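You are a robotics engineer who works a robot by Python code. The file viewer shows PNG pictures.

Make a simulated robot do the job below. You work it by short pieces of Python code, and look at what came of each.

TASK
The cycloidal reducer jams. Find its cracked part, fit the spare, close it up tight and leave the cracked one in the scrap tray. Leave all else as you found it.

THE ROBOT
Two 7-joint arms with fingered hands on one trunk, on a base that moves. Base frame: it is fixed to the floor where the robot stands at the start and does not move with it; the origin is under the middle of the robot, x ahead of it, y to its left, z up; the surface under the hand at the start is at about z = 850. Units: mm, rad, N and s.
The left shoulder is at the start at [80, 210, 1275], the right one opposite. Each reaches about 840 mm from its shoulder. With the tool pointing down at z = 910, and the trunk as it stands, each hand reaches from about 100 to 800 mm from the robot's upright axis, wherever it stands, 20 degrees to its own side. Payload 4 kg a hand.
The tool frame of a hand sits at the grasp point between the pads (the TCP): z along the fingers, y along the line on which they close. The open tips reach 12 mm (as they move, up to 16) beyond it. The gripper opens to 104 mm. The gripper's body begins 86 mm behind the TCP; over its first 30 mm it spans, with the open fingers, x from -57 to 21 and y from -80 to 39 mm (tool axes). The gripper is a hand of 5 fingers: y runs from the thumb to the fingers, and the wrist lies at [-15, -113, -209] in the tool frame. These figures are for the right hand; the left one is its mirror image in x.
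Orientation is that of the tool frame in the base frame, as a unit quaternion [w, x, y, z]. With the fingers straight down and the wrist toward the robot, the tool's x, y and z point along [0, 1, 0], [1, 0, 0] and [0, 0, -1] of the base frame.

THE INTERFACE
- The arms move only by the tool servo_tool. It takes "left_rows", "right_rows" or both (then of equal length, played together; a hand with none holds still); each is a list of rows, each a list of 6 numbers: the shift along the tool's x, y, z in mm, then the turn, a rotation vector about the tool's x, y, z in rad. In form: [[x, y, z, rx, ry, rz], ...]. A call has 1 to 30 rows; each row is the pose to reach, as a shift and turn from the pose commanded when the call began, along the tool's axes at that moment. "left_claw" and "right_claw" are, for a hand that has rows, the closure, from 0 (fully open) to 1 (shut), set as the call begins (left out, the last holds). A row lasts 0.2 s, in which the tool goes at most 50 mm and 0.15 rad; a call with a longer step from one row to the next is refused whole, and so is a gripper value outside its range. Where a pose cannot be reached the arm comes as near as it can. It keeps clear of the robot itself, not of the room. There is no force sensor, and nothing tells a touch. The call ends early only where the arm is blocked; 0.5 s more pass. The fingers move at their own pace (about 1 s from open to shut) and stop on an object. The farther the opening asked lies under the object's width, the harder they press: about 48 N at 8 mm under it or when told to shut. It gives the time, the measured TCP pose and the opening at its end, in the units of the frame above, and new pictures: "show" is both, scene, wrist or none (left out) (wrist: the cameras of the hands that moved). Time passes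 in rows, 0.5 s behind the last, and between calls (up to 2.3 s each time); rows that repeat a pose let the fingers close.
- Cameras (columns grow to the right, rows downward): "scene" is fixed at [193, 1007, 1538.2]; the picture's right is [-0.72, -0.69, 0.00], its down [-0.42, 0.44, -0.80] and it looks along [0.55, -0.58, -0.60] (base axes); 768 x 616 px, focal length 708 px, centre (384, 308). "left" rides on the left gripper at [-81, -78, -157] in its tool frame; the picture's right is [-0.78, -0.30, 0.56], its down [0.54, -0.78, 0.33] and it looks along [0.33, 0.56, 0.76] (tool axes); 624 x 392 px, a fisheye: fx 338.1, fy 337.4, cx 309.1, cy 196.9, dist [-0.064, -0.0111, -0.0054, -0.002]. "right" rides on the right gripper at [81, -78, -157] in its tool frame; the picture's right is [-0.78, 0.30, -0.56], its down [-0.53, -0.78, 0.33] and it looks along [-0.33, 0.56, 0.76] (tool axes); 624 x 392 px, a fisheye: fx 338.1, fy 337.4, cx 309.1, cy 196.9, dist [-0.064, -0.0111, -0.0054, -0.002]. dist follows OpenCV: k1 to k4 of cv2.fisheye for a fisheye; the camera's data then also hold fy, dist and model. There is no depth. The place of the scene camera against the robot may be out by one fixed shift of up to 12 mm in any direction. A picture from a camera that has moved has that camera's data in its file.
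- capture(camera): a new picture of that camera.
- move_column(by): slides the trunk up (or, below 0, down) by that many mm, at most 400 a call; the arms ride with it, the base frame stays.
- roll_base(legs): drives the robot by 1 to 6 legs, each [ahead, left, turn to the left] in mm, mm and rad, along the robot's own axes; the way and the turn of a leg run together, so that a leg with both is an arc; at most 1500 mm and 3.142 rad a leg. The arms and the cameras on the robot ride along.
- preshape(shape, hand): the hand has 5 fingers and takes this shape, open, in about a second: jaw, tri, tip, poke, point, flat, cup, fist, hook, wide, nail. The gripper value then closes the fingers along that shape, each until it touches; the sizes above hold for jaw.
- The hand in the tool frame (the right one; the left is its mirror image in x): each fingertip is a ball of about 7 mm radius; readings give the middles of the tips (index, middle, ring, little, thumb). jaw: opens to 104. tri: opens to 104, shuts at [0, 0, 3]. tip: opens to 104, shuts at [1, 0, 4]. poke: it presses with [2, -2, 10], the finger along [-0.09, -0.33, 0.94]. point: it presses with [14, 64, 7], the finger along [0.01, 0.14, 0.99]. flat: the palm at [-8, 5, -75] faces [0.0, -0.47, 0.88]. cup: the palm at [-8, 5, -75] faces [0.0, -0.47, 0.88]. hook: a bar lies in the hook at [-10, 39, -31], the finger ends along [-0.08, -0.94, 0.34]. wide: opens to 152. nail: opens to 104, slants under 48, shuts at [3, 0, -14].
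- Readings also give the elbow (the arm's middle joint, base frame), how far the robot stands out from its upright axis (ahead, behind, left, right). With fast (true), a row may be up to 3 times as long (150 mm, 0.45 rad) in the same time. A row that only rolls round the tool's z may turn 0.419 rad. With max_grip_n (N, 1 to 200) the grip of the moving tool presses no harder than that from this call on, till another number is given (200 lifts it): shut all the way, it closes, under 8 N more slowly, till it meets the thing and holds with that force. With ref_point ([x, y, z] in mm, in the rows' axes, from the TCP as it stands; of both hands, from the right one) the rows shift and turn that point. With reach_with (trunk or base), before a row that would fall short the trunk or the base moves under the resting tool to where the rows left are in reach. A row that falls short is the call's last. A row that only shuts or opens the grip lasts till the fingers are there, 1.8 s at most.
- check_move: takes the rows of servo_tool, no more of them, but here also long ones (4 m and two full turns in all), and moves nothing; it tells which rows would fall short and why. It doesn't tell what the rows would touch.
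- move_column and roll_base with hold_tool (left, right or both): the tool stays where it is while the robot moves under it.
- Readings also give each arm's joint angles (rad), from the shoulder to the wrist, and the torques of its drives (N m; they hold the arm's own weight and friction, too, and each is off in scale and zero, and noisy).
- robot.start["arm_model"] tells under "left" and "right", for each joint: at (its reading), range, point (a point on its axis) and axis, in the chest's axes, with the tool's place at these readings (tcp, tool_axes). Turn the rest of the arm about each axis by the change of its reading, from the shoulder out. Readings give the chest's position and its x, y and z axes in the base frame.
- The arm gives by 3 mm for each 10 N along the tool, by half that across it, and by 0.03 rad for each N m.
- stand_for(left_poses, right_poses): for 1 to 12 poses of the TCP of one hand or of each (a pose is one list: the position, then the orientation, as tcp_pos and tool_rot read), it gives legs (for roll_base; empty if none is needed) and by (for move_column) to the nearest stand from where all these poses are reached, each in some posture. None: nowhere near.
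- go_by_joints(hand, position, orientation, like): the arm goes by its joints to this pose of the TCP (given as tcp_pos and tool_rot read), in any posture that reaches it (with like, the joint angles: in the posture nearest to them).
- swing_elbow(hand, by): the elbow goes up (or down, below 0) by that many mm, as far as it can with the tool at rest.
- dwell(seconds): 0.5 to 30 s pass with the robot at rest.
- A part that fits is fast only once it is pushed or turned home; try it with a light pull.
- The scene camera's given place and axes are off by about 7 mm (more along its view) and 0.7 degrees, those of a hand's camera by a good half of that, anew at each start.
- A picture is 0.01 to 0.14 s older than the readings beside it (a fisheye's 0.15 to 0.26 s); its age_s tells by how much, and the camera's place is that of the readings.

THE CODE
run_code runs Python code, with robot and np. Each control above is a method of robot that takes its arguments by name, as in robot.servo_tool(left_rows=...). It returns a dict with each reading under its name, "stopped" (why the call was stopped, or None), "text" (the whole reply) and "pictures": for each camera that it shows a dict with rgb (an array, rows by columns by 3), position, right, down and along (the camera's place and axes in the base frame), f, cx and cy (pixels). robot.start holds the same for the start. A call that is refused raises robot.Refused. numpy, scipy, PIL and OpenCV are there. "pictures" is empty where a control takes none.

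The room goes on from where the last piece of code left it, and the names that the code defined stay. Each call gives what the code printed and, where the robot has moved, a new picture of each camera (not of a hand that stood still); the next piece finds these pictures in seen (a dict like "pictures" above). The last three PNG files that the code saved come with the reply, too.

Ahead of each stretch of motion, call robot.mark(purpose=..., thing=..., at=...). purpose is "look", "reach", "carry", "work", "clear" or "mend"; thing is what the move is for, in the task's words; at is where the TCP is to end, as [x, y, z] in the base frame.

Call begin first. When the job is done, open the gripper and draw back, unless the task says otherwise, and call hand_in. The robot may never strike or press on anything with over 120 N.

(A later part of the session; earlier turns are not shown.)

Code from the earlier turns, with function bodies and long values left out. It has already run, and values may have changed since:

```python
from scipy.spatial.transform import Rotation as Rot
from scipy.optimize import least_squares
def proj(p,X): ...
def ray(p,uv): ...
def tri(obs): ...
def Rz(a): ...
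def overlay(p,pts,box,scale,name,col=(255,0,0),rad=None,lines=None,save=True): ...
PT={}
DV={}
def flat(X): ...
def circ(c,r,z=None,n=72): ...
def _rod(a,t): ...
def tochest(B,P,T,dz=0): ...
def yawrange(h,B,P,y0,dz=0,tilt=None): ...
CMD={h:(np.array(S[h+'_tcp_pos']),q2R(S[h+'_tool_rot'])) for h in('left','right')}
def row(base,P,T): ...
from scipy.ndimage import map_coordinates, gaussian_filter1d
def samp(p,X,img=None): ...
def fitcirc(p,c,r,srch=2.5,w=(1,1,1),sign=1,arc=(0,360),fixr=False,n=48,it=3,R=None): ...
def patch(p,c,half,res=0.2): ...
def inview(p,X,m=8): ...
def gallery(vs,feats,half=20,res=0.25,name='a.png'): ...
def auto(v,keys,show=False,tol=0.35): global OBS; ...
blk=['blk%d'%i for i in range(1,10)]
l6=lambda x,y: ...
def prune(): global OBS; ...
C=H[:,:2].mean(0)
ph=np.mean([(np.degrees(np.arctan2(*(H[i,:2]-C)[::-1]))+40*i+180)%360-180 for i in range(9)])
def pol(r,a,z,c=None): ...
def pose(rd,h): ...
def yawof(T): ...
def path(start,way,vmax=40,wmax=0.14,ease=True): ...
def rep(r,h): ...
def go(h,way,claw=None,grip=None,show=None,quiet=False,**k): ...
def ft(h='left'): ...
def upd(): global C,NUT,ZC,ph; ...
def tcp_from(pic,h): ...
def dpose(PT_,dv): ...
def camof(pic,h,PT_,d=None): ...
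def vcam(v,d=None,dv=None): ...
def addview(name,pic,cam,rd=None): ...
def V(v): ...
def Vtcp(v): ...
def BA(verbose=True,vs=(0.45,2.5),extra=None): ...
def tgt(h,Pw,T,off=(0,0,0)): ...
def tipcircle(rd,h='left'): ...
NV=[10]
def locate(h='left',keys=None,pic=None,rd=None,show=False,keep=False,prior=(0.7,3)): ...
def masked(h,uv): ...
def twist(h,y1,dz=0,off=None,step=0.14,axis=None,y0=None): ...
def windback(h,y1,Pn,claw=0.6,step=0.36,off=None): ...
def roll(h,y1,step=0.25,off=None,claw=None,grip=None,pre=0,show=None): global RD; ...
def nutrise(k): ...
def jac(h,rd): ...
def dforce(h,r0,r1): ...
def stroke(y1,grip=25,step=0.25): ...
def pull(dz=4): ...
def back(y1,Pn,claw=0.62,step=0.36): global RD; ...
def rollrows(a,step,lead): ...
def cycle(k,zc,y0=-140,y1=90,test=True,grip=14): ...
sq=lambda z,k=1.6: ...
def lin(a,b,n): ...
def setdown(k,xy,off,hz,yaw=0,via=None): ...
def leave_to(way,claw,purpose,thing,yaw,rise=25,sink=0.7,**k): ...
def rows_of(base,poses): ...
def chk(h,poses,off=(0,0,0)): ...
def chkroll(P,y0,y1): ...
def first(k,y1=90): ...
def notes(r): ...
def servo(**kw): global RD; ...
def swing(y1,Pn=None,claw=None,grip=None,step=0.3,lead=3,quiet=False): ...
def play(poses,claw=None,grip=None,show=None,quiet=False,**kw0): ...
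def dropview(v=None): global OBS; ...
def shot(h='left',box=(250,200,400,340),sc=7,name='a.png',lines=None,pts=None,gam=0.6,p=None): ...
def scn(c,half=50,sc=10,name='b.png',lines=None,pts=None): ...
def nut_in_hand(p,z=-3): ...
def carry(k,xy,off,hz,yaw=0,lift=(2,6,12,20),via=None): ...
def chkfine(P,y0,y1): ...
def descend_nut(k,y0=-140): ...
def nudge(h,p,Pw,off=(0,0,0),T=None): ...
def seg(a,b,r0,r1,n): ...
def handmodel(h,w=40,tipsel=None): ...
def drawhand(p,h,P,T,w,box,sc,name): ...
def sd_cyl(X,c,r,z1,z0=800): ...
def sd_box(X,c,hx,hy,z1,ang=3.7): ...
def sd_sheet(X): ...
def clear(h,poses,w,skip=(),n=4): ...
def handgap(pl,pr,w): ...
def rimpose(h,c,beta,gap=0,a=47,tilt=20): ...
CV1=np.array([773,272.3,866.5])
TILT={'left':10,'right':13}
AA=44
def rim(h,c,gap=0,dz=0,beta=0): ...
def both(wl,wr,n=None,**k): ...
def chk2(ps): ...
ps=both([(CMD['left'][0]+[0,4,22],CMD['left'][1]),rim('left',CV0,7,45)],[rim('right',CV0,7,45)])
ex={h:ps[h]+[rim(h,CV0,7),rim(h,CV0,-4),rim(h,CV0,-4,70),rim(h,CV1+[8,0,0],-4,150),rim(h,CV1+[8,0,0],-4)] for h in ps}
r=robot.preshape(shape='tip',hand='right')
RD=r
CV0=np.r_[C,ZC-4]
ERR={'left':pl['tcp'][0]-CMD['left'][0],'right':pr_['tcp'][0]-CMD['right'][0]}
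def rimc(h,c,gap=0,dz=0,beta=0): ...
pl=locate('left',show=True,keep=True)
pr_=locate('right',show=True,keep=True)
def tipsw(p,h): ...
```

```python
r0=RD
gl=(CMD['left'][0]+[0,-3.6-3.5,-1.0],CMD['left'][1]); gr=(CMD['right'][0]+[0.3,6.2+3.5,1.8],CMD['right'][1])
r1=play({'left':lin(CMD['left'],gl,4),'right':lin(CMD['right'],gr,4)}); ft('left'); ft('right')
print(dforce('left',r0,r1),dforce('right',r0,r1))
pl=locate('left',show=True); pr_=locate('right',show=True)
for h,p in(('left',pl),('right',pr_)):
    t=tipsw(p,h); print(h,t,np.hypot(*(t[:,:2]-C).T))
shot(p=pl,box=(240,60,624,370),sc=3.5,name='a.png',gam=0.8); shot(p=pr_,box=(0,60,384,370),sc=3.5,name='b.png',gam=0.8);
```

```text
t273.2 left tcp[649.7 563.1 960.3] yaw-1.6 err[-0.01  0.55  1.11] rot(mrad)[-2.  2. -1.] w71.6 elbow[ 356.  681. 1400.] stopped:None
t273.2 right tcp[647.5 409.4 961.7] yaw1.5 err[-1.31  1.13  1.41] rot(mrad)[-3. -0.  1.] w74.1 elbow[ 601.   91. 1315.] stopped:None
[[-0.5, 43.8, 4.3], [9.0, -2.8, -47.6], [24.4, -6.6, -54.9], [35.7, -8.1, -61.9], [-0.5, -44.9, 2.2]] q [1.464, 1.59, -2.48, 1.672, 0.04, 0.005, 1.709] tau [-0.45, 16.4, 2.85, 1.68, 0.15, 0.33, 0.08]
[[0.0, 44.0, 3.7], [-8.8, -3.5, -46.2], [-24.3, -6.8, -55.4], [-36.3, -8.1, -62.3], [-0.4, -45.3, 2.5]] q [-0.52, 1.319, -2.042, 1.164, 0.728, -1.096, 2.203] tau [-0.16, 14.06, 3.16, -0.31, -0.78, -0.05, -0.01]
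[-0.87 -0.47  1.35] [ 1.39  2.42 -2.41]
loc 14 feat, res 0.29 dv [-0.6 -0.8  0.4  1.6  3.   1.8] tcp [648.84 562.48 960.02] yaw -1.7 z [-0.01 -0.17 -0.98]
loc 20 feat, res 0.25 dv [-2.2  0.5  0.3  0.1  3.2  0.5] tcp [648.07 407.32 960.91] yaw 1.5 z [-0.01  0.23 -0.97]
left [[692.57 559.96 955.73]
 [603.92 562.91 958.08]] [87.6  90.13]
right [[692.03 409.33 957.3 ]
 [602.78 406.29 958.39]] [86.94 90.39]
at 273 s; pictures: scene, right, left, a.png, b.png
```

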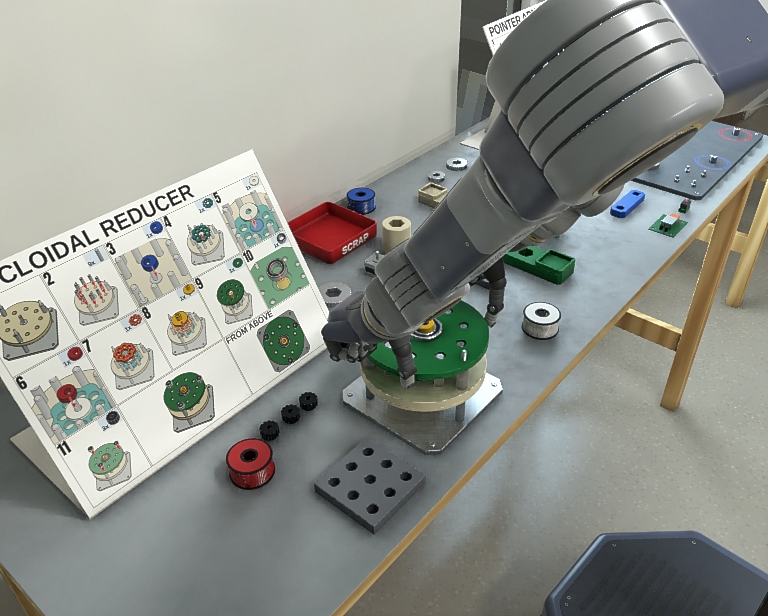

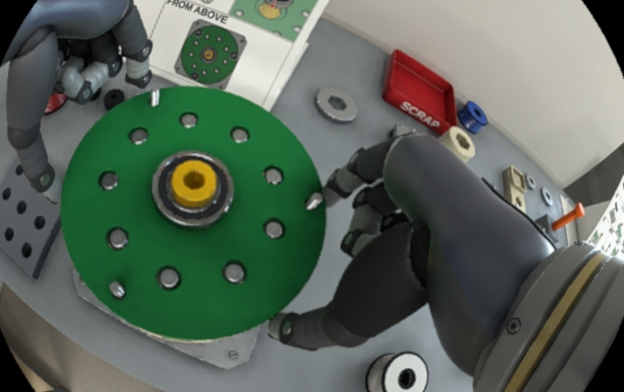

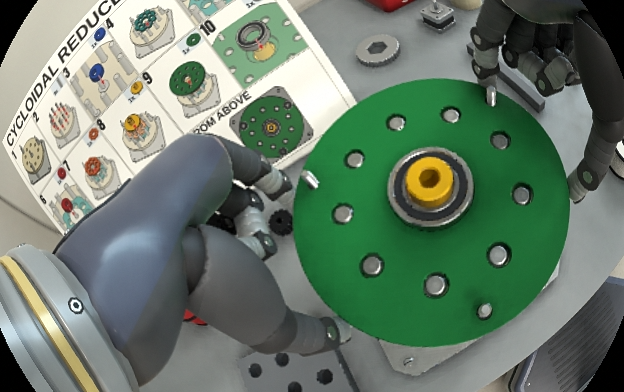

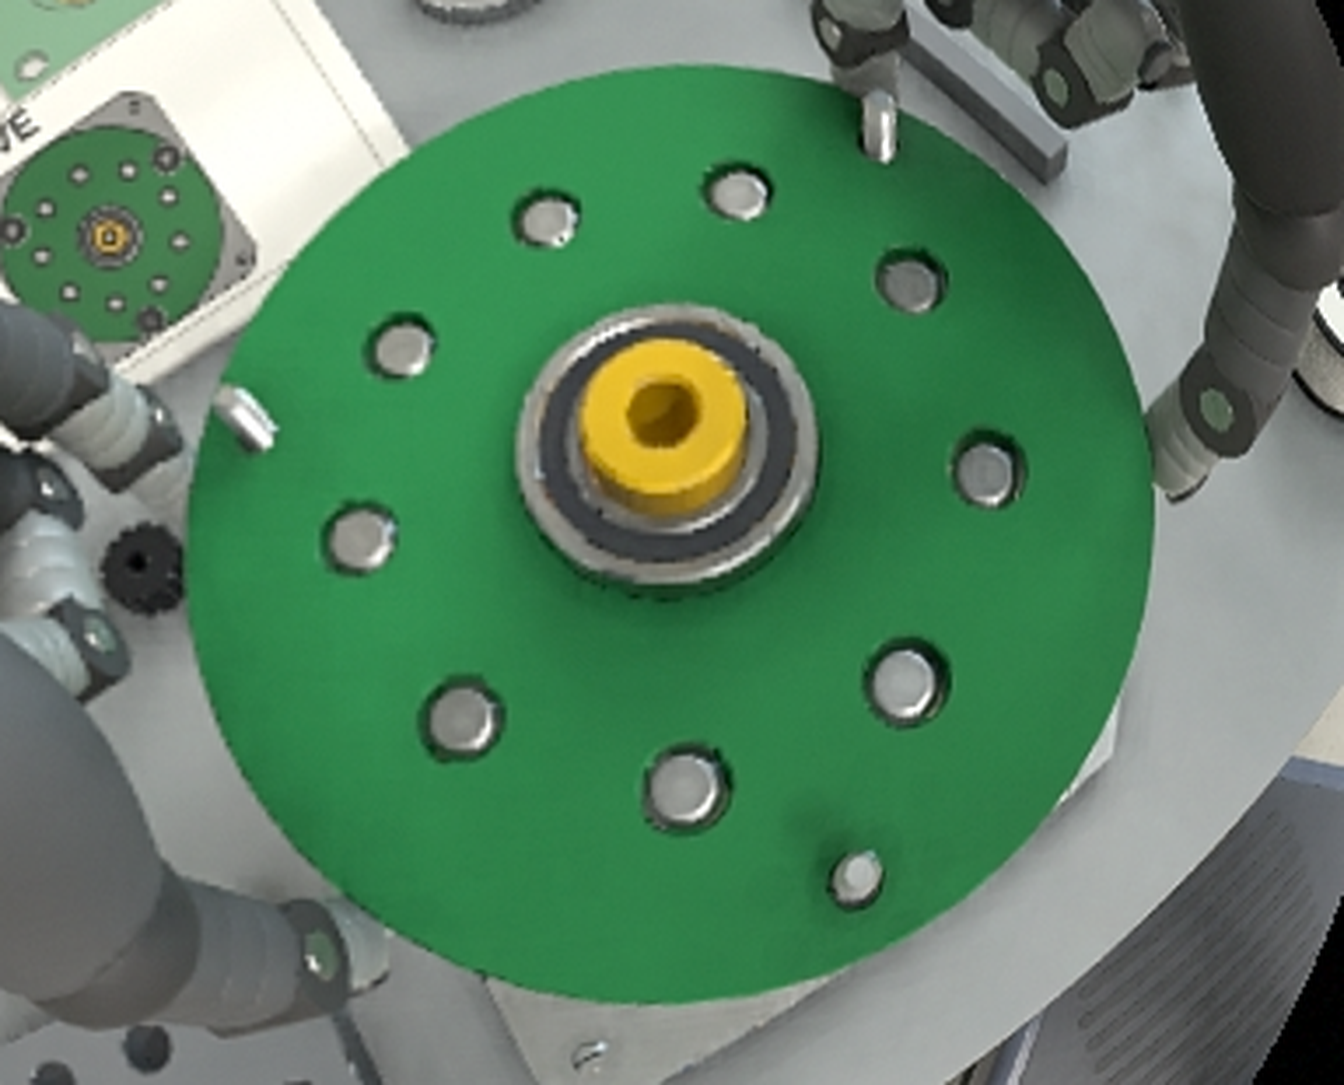

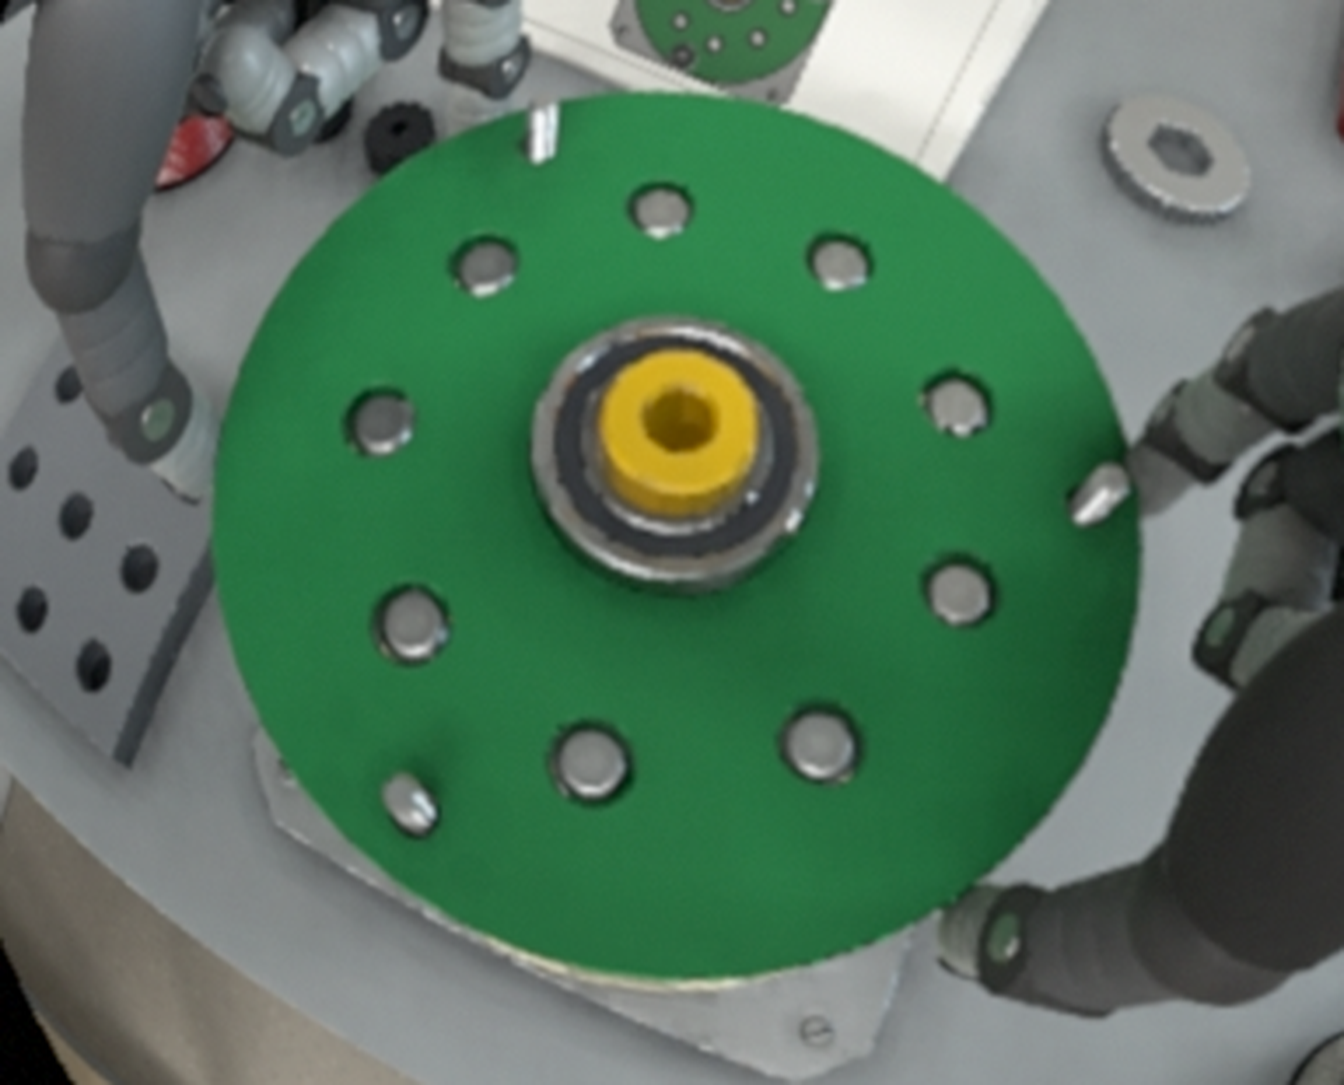

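```python
gl=(CMD['left'][0]+[0,-4,0.5],CMD['left'][1]); gr=(CMD['right'][0]+[0,4,0],CMD['right'][1])
r1=play({'left':lin(CMD['left'],gl,2),'right':lin(CMD['right'],gr,2)}); ft('left'); ft('right')
print(dforce('left',r0,r1),dforce('right',r0,r1))
pl=locate('left',show=True); pr_=locate('right',show=True)
for h,p in(('left',pl),('right',pr_)):
    t=tipsw(p,h); print(h,t,np.hypot(*(t[:,:2]-C).T), 'arm give',p['tcp'][0]-CMD[h][0]-ERR[h])
shot(p=pl,box=(240,60,624,370),sc=3.5,name='a.png',gam=0.8);
```

```text
t274.0 left tcp[649.4 560.9 960.9] yaw-1.5 err[-0.31  2.35  1.21] rot(mrad)[-1.  1.  0.] w76.2 elbow[ 356.  681. 1400.] stopped:None
t274.0 right tcp[648.5 409.6 961.4] yaw1.4 err[-0.31 -2.67  1.11] rot(mrad)[-4.  1. -2.] w76.9 elbow[ 600.   92. 1314.] stopped:None
[[0.7, 45.7, 3.7], [9.0, -2.8, -47.6], [24.4, -6.6, -54.9], [35.7, -8.1, -61.9], [1.6, -45.4, 3.3]] q [1.464, 1.592, -2.478, 1.682, 0.042, -0.007, 1.709] tau [-0.49, 15.03, 2.85, 3.29, 0.13, 0.75, 0.09]
[[-1.1, 44.0, 3.4], [-8.8, -3.5, -46.2], [-24.3, -6.8, -55.4], [-36.3, -8.1, -62.3], [-0.9, -46.1, 3.3]] q [-0.529, 1.318, -2.037, 1.152, 0.733, -1.1, 2.196] tau [-1.42, 14.07, 4.16, -0.21, -1.1, 0.6, 0.03]
[-1.57 -2.58  1.24] [ 1.35  5.86 -2.87]
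loc 14 feat, res 0.26 dv [-1.1 -0.6  0.2  2.2  4.8  1.3] tcp [648.75 559.84 960.88] yaw -1.6 z [-0.01 -0.17 -0.98]
loc 21 feat, res 0.25 dv [ 0.1 -0.3  0.5 -2.1  1.6 -0.2] tcp [648.17 409.84 960.94] yaw 1.4 z [-0.01  0.22 -0.97]
left [[694.43 558.65 956.99]
 [603.39 562.09 957.47]] [87.44 89.68] arm give [0.51 2.02 0.43]
right [[692.17 410.58 957.4 ]
 [602.09 408.58 957.5 ]] [85.93 88.77] arm give [-0.38 -3.63 -1.75]
at 274 s; pictures: scene, left, a.png
```

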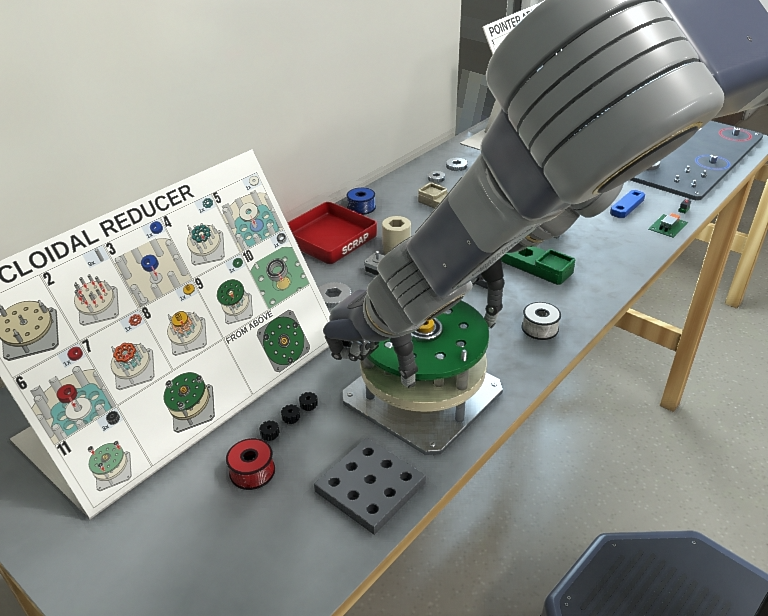

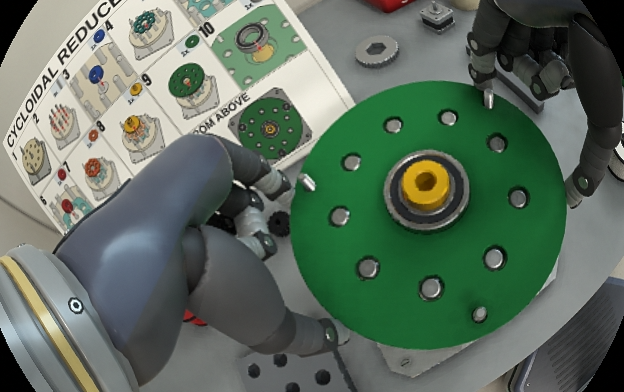

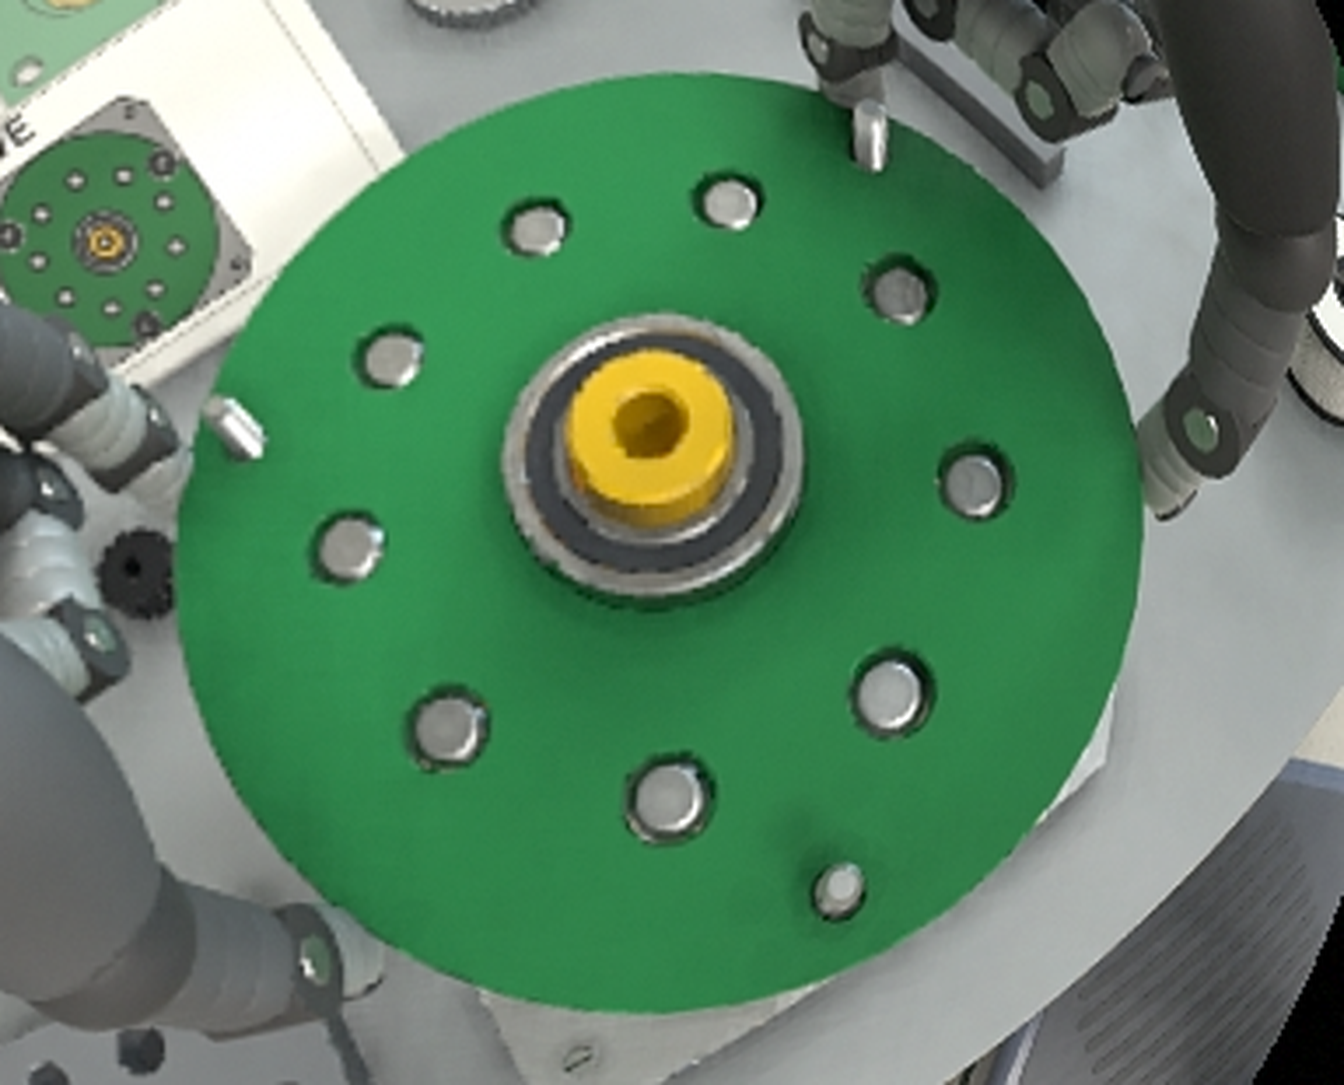

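```python
robot.mark(purpose='carry',thing='cover to the rest bars',at=list(rim('left',CV1+[8,0,0])[0]))
gl=(CMD['left'][0]+[0,-4.5,0],CMD['left'][1]); gr=(CMD['right'][0]+[0,3.5,0],CMD['right'][1])
def shift2(ds,**k): return play({h:[(CMD[h][0]+np.array(d,float),CMD[h][1]) for d in ds] for h in('left','right')},**k)
r1=play({'left':lin(CMD['left'],gl,2)+[(gl[0]+[0,0,z],gl[1]) for z in(0.5,2,4.5,7,9)],'right':lin(CMD['right'],gr,2)+[(gr[0]+[0,0,z],gr[1]) for z in(0.5,2,4.5,7,9)]}); ft('left'); ft('right')
print(dforce('left',r0,r1),dforce('right',r0,r1))
STAT=['spool','redsp','gear','hexsp','bluesp']+blk
pl=locate('left',keys=STAT,show=True); pr_=locate('right',keys=STAT,show=True)
shot(p=pl,box=(240,60,624,370),sc=3.5,name='a.png',gam=0.8,lines=[circ(C,82.8,ZC+8),circ(C,23.5,968.5),circ(C,12.3,975.1)]); scn(np.r_[C,ZC-10],80,7,lines=[circ(C,82.8,ZC+8)]);
```

```text
t275.9 left tcp[646.6 561.8 965.8] yaw-0.5 err[-3.11  7.75 -2.89] rot(mrad)[12.  9. 17.] w60.2 elbow[ 358.  677. 1411.] stopped:None
t275.9 right tcp[648.1 411.1 968.3] yaw1.3 err[-0.71 -4.67 -0.99] rot(mrad)[-12.   0.  -3.] w64.3 elbow[ 604.   95. 1315.] stopped:None
[[1.9, 33.3, 3.6], [8.1, -2.6, -51.4], [24.5, -7.6, -59.0], [36.8, -7.1, -65.5], [0.8, -42.0, 2.0]] q [1.463, 1.62, -2.482, 1.712, 0.059, -0.035, 1.717] tau [-4.41, 11.6, 5.75, 7.28, 0.35, 2.65, 0.42]
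[[-3.0, 38.8, 4.6], [-8.8, -4.3, -50.5], [-25.2, -7.6, -57.5], [-35.6, -8.3, -64.3], [-7.5, -36.6, 3.3]] q [-0.525, 1.328, -2.021, 1.157, 0.747, -1.115, 2.175] tau [-3.03, 16.33, 6.6, 0.61, -1.8, 1.88, 0.25]
[  4.04 -11.73   1.23] [ 0.21 11.45  0.54]
loc 3 feat, res 0.33 dv [-0.5 -0.5 -0.7 -1.5 -0.7 -0.3] tcp [646.08 561.41 966.6 ] yaw -0.5 z [-0.01 -0.16 -0.99]
loc 10 feat, res 0.13 dv [ 0.2  0.5  0.5 -1.3  2.3  2.2] tcp [648.57 411.37 967.88] yaw 1.2 z [-0.    0.22 -0.98]
at 276 s; pictures: scene, right, left, a.png, b.png
```

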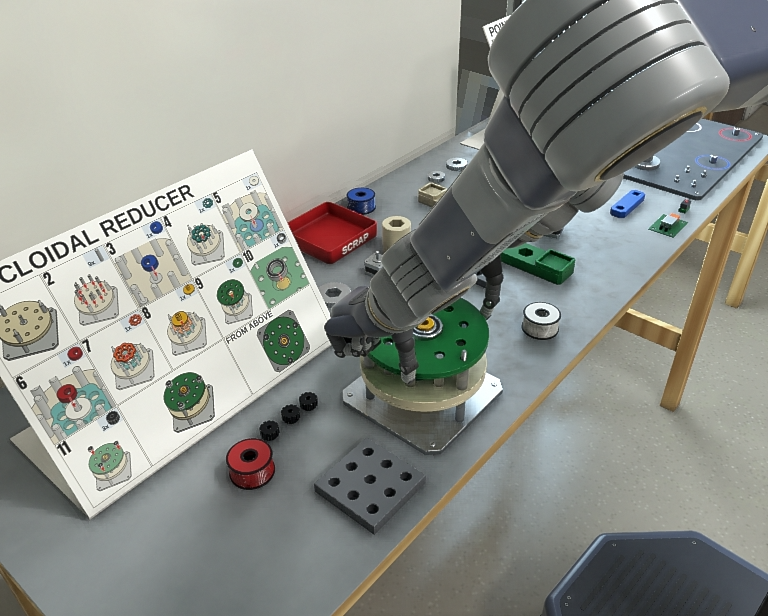

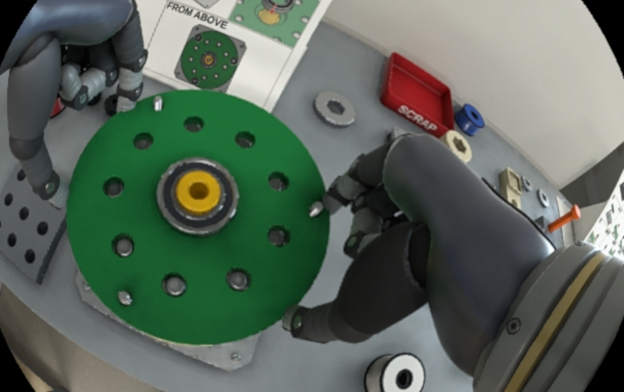

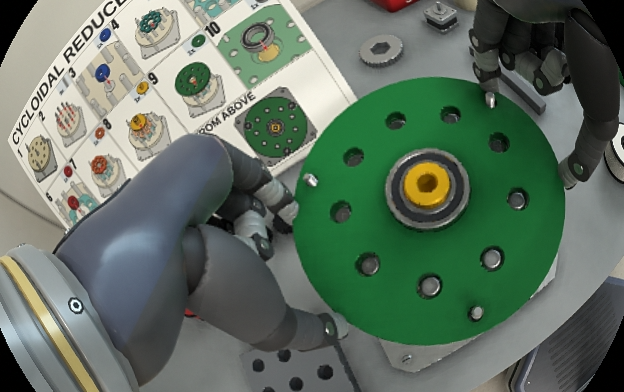

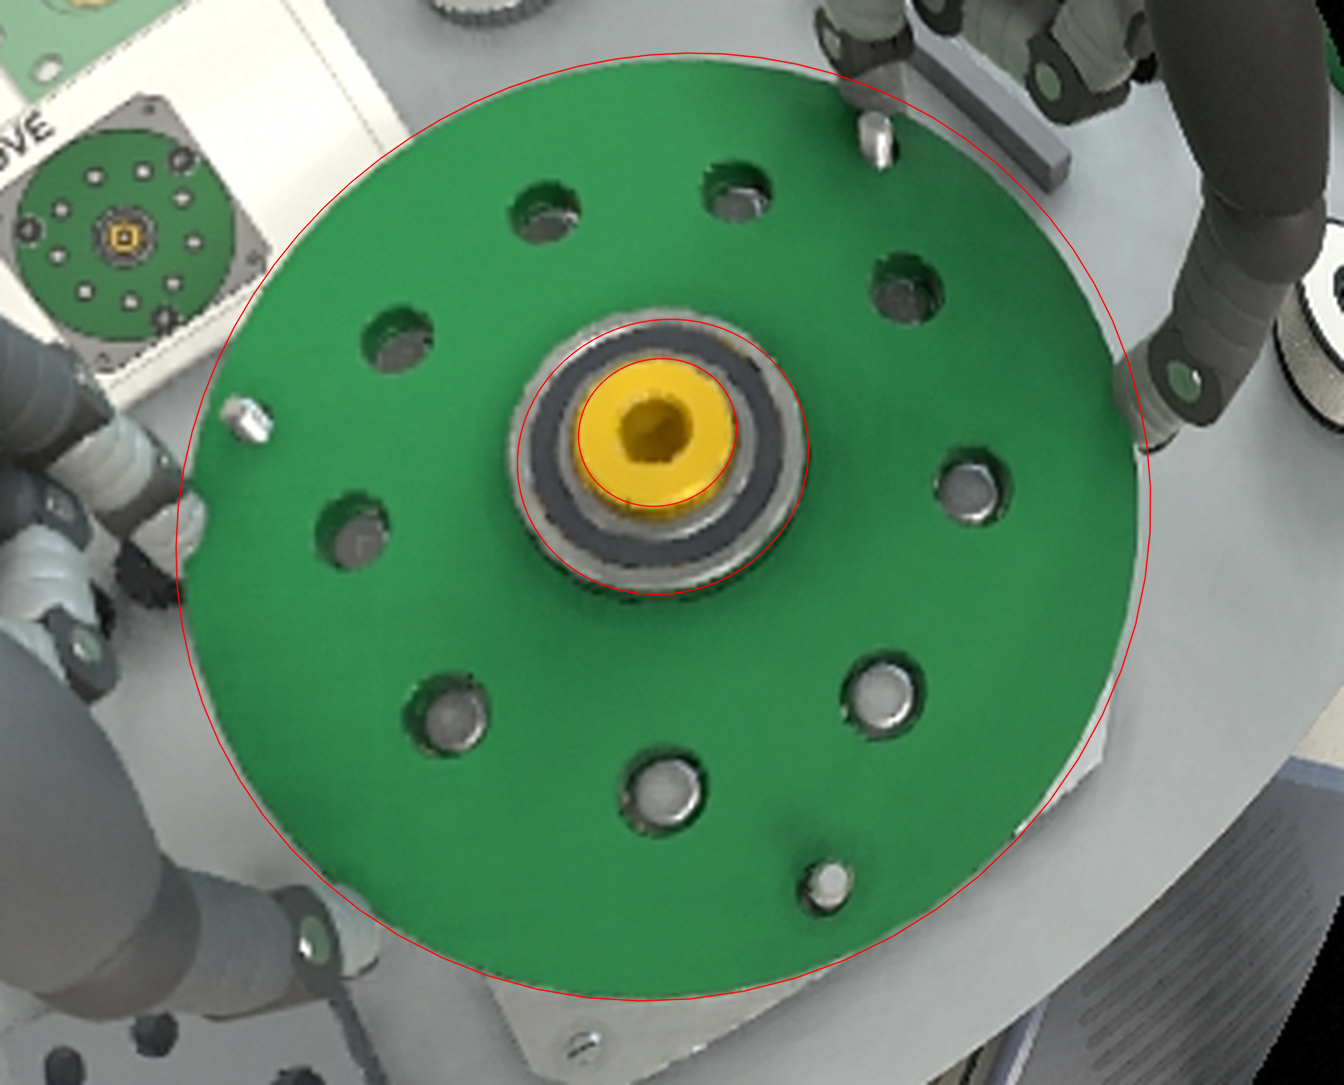

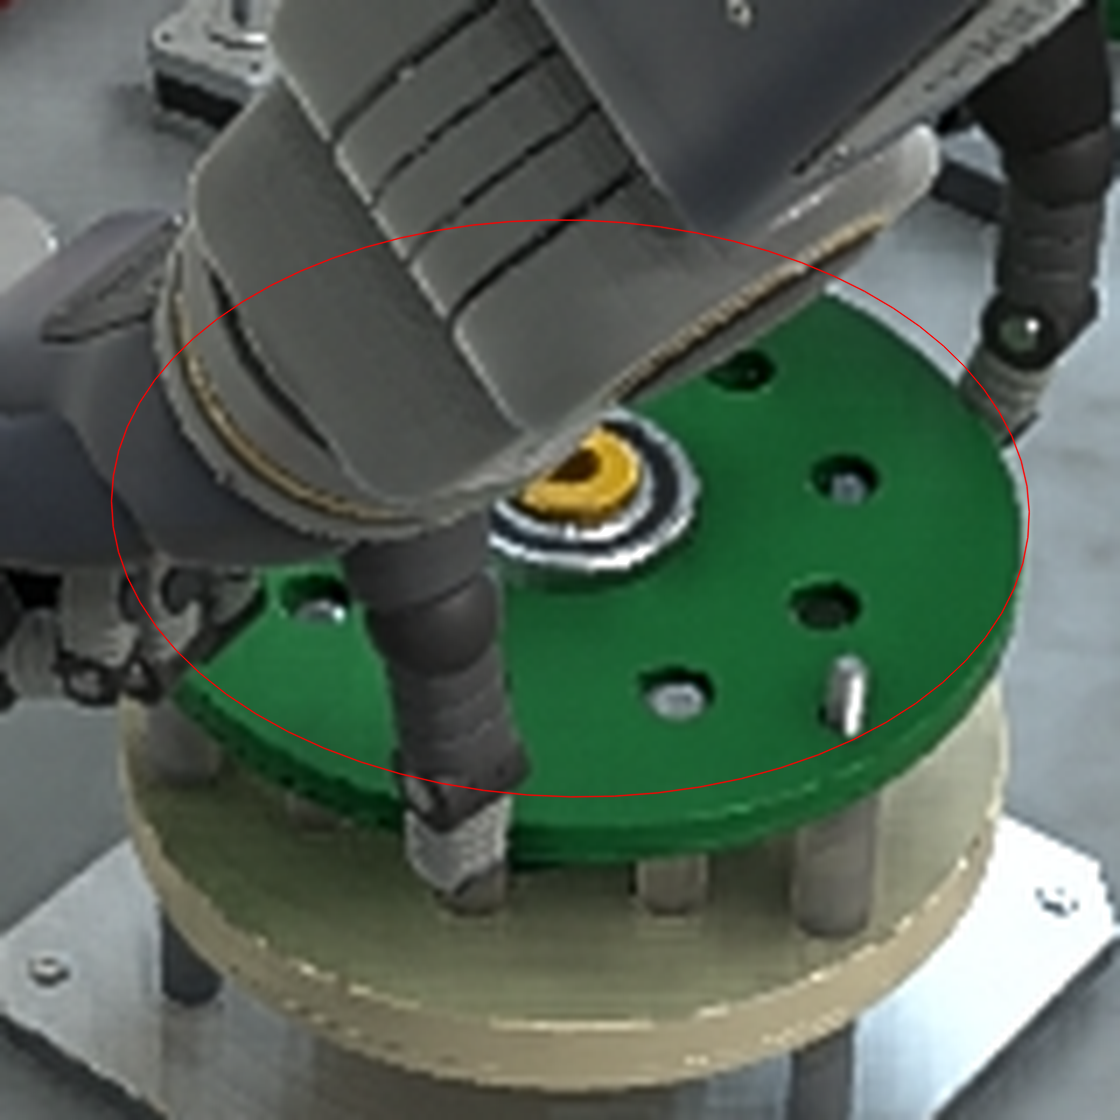

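```python
def edgepts(p,c,R,r,srch,w,sign,arc=(0,360),n=36,gmin=0.5):
    """pixels of the strongest edge across a model circle"""
    img=p['rgb'].astype(float)@np.array(w,float)
    a=np.radians(np.linspace(arc[0],arc[1],n,endpoint=False)); U=np.c_[np.cos(a),np.sin(a),0*a]@R.T
    rs=np.arange(r-srch,r+srch+1e-6,0.1); X=c+U[:,None,:]*rs[None,:,None]
    v=samp(p,X.reshape(-1,3),img).reshape(n,-1); g=sign*gaussian_filter1d(v,4,axis=1,order=1,mode='nearest')
    gm=g.max(1); ww=np.clip(g-0.5*gm[:,None],0,None); re=(ww*rs).sum(1)/(ww.sum(1)+1e-9)
    ok=(gm>gmin*np.median(gm))&(gm>0.15); return proj(p,c+U*re[:,None])[ok]
def fitrigid(views,model,c0,R0,iters=4,srch=(3,2,1.5,1.2),prior=None,verbose=True):
    """model: list of (centre in part, radius, weights, sign[,arc]); returns pose of the part"""
    c=np.array(c0,float); R=R0.copy()
    for it in range(iters):
        ob=[]
        for p in views:
            for m in model:
                cc=c+R@np.array(m[0],float)
                if not inview(p,cc+R@[min(m[1],10),0,0],3) and m[1]<15: continue
                uv=edgepts(p,cc,R,m[1],srch[min(it,len(srch)-1)],m[2],m[3],m[4] if len(m)>4 else (0,360),n=int(np.clip(m[1]*3,20,90)))
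                if len(uv): ob.append((p['position'],ray(p,uv),np.array(m[0],float),m[1]))
        def res(x):
            R2=Rot.from_rotvec(x[3:]/100).as_matrix()@R; c2=c+x[:3]; out=[]
            for o,d,mc,r in ob:
                cc=c2+R2@mc; nn=R2[:,2]; t=((cc-o)@nn)/(d@nn); out.append(np.linalg.norm(o+d*t[:,None]-cc,axis=1)-r)
            out.append(x*0.01)
            if prior: out.append(prior(c2,R2))
            return np.concatenate(out)
        so=least_squares(res,np.zeros(6),loss='cauchy',f_scale=0.25)
        c=c+so.x[:3]; R=Rot.from_rotvec(so.x[3:]/100).as_matrix()@R
    if verbose: print('part',c,'yaw %.2f'%np.degrees(np.arctan2(R[1,0],R[0,0])),'tilt(deg) nx,ny',np.degrees(R[:2,2]).round(2),'res %.2f n %d'%(np.median(np.abs(so.fun)),len(so.fun)))
    return c,R
GW=(-1,1.6,-0.6)
COVER=[((52*np.cos(np.radians(ph-40*i)),52*np.sin(np.radians(ph-40*i)),0),6.5,GW,1) for i in range(9)]+[((0,0,0),82.8,GW,-1)]
cc,Rc=fitrigid([pl,pr_],COVER,np.r_[C,ZC+3],Rot.from_rotvec([0,-0.04,0]).as_matrix())
for h,p in(('left',pl),('right',pr_)):
    t=(tipsw(p,h)-cc)@Rc; print(h,t,np.hypot(*t[:,:2].T))
print('hub',tri([(q,proj(q,fitcirc(q,PT['hub'],5.3,w=(1,1,0))[0])[0]) for q in(pl,pr_)])[0], 'bearing',tri([(q,proj(q,fitcirc(q,np.r_[C,971.5],20.5,srch=2)[0])[0]) for q in(pl,pr_)])[0])
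L=[cc+(circ(m[0],m[1]))@Rc.T for m in COVER]+[cc+circ((0,0,-8),82.8)@Rc.T]
overlay(pr_,tipsw(pl,'left'),(20,60,200,250),6,'a.png',lines=L,rad=6); overlay(pl,tipsw(pr_,'right'),(440,40,620,230),6,'b.png',lines=L,rad=6);
```

```text
part [648.48 484.65 965.51] yaw -0.74 tilt(deg) nx,ny [-2.28  0.27] res 0.12 n 531
left [[ 29.73  78.17  -3.89]
 [-45.39  77.01   1.44]] [83.63 89.39]
right [[ 39.74 -73.9   -4.65]
 [-35.4  -81.09  -1.42]] [83.9  88.48]
hub [648.96 484.48 973.47] bearing [649.39 484.66 969.07]
at 276 s; pictures: a.png, b.png
```

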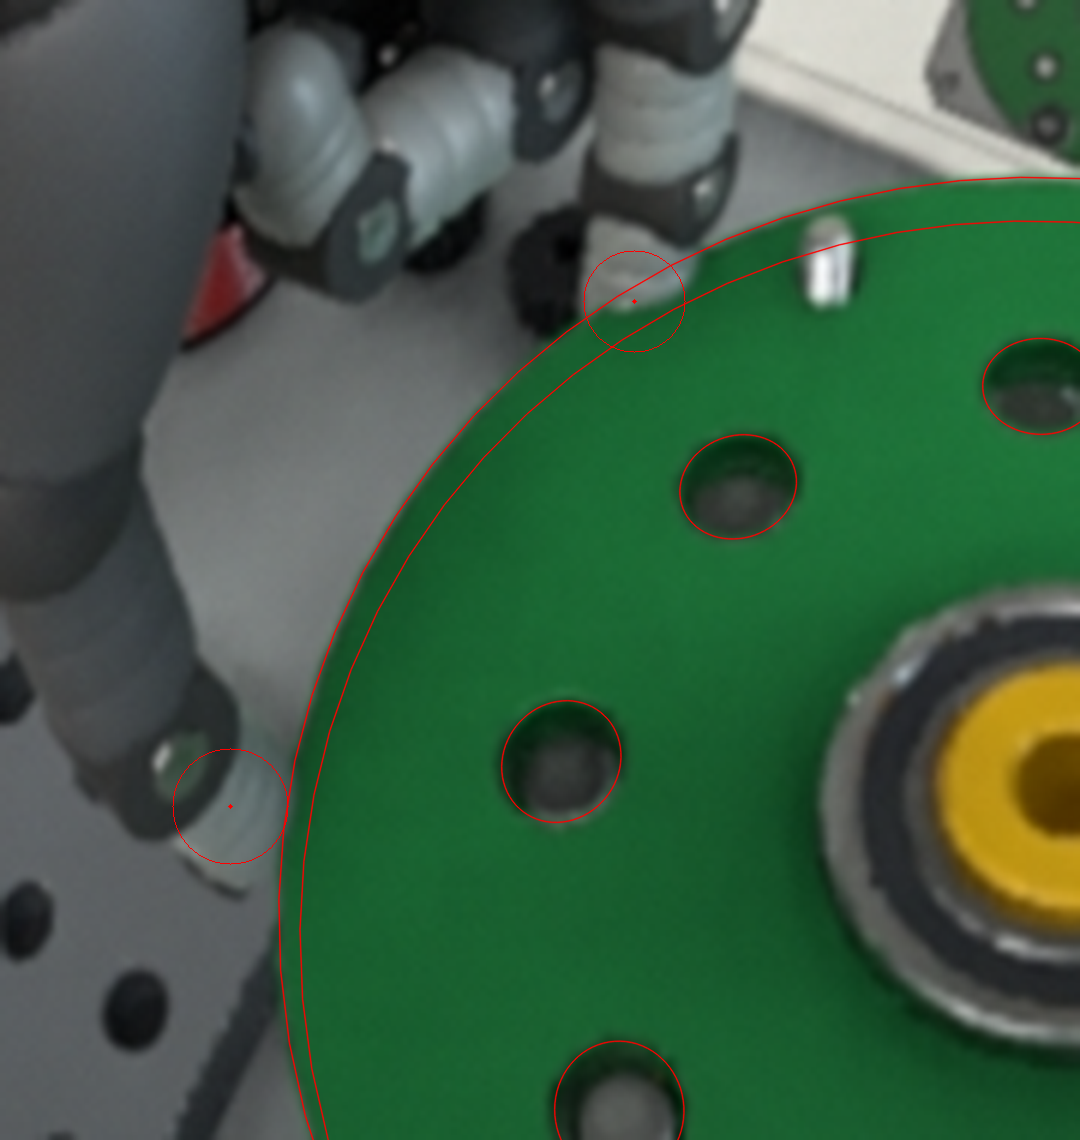

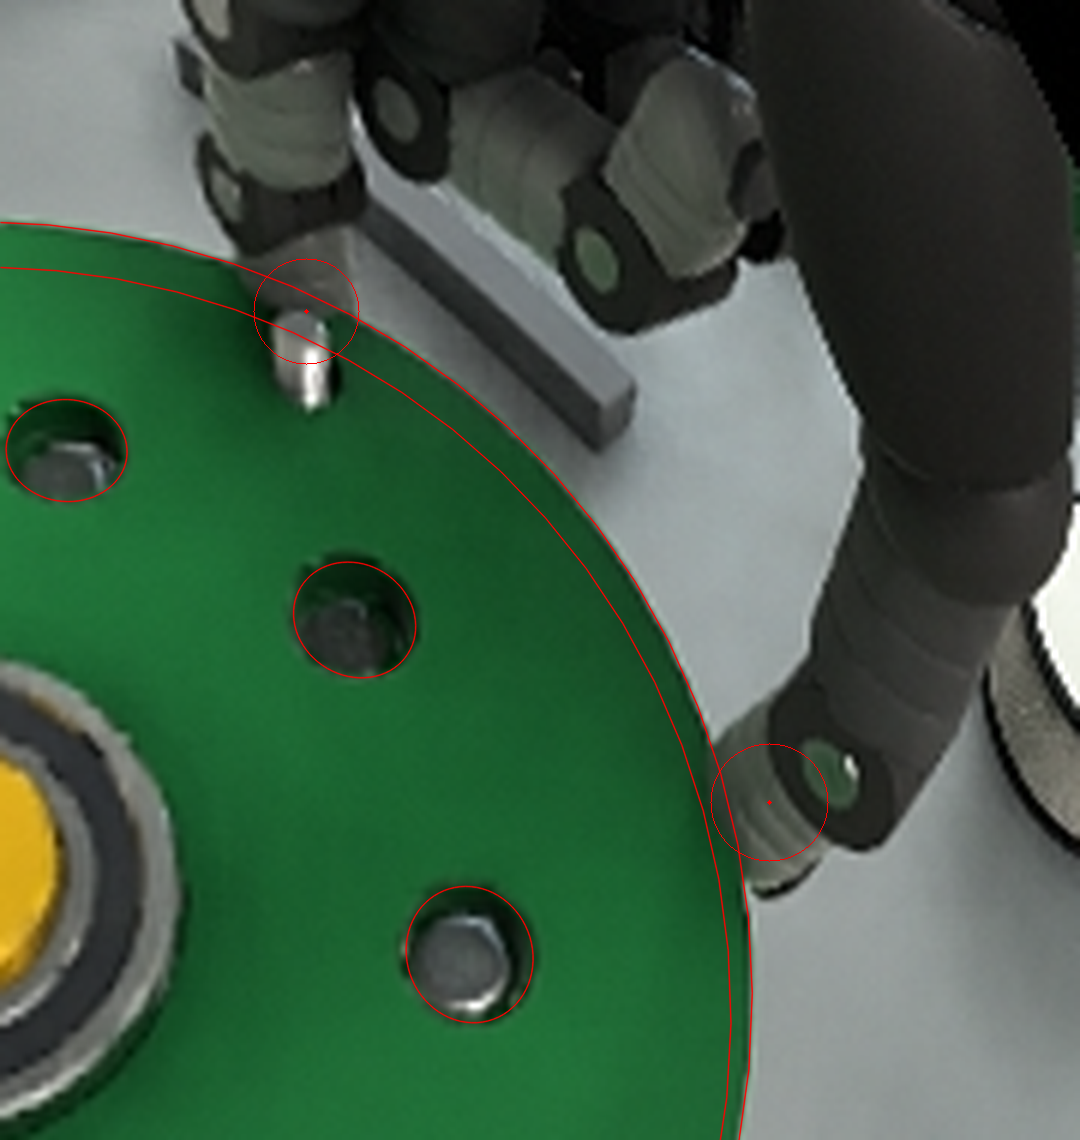

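```python
def rigid(c0,dp,rv,n,base=None,prof=None):
    """both hands follow a rigid move of the held part: shift dp, turn rv about c0"""
    base=base or CMD; out={}
    fs=prof if prof is not None else np.linspace(0,1,n+1)[1:]
    for h in('left','right'):
        P,T=base[h]; out[h]=[]
        for f in fs:
            R=Rot.from_rotvec(np.array(rv,float)*f).as_matrix(); out[h].append((c0+R@(P-c0)+np.array(dp,float)*f,R@T))
    return out
def coverlook(c,R,save=True):
    global pl,pr_
    pl=locate('left',keys=STAT,show=False); pr_=locate('right',keys=STAT,show=False)
    c,R=fitrigid([pl,pr_],COVER,c,R)
    for h,p in(('left',pl),('right',pr_)):
        t=(tipsw(p,h)-c)@R; print(h,'tips z',t[:,2].round(1),'r',np.hypot(*t[:,:2].T).round(1),'ang',np.degrees(np.arctan2(t[:,1],t[:,0])).round(0),'F',dforce(h,r0,RD).round(1))
    return c,R
play(rigid(np.array([683,484.5,963.]),[0,0,3],[0,np.radians(2.3),0],3,prof=[0.25,0.6,0.9,1]))
cc,Rc=coverlook(cc+[0,0,4.4],Rz(-0.7))
shot(p=pl,box=(240,60,624,370),sc=3.5,name='a.png',gam=0.8); scn(np.r_[C,ZC-10],80,7);
```

```text
t277.3 left tcp[648.6 554.6 973.2] yaw-1.2 err[-1.36  0.55  0.18] rot(mrad)[-0. -2.  4.] w76.7 elbow[ 378.  674. 1425.] stopped:None
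t277.3 right tcp[647.4 416.7 975.4] yaw1.2 err[-1.69  0.93  1.75] rot(mrad)[-1. -6. -5.] w77.9 elbow[ 604.   94. 1323.] stopped:None
part [647.74 485.03 961.8 ] yaw 0.00 tilt(deg) nx,ny [-0.91 -0.13] res 0.18 n 522
left tips z [ 4.4 10.7] r [82.  82.7] ang [ 55. 122.] F [-1.9 -1.2  2. ]
right tips z [ 6.2 11.8] r [84.8 82.9] ang [ -55. -121.] F [ 0.1  1.  -1.9]
at 277 s; pictures: scene, right, left, a.png, b.png
```

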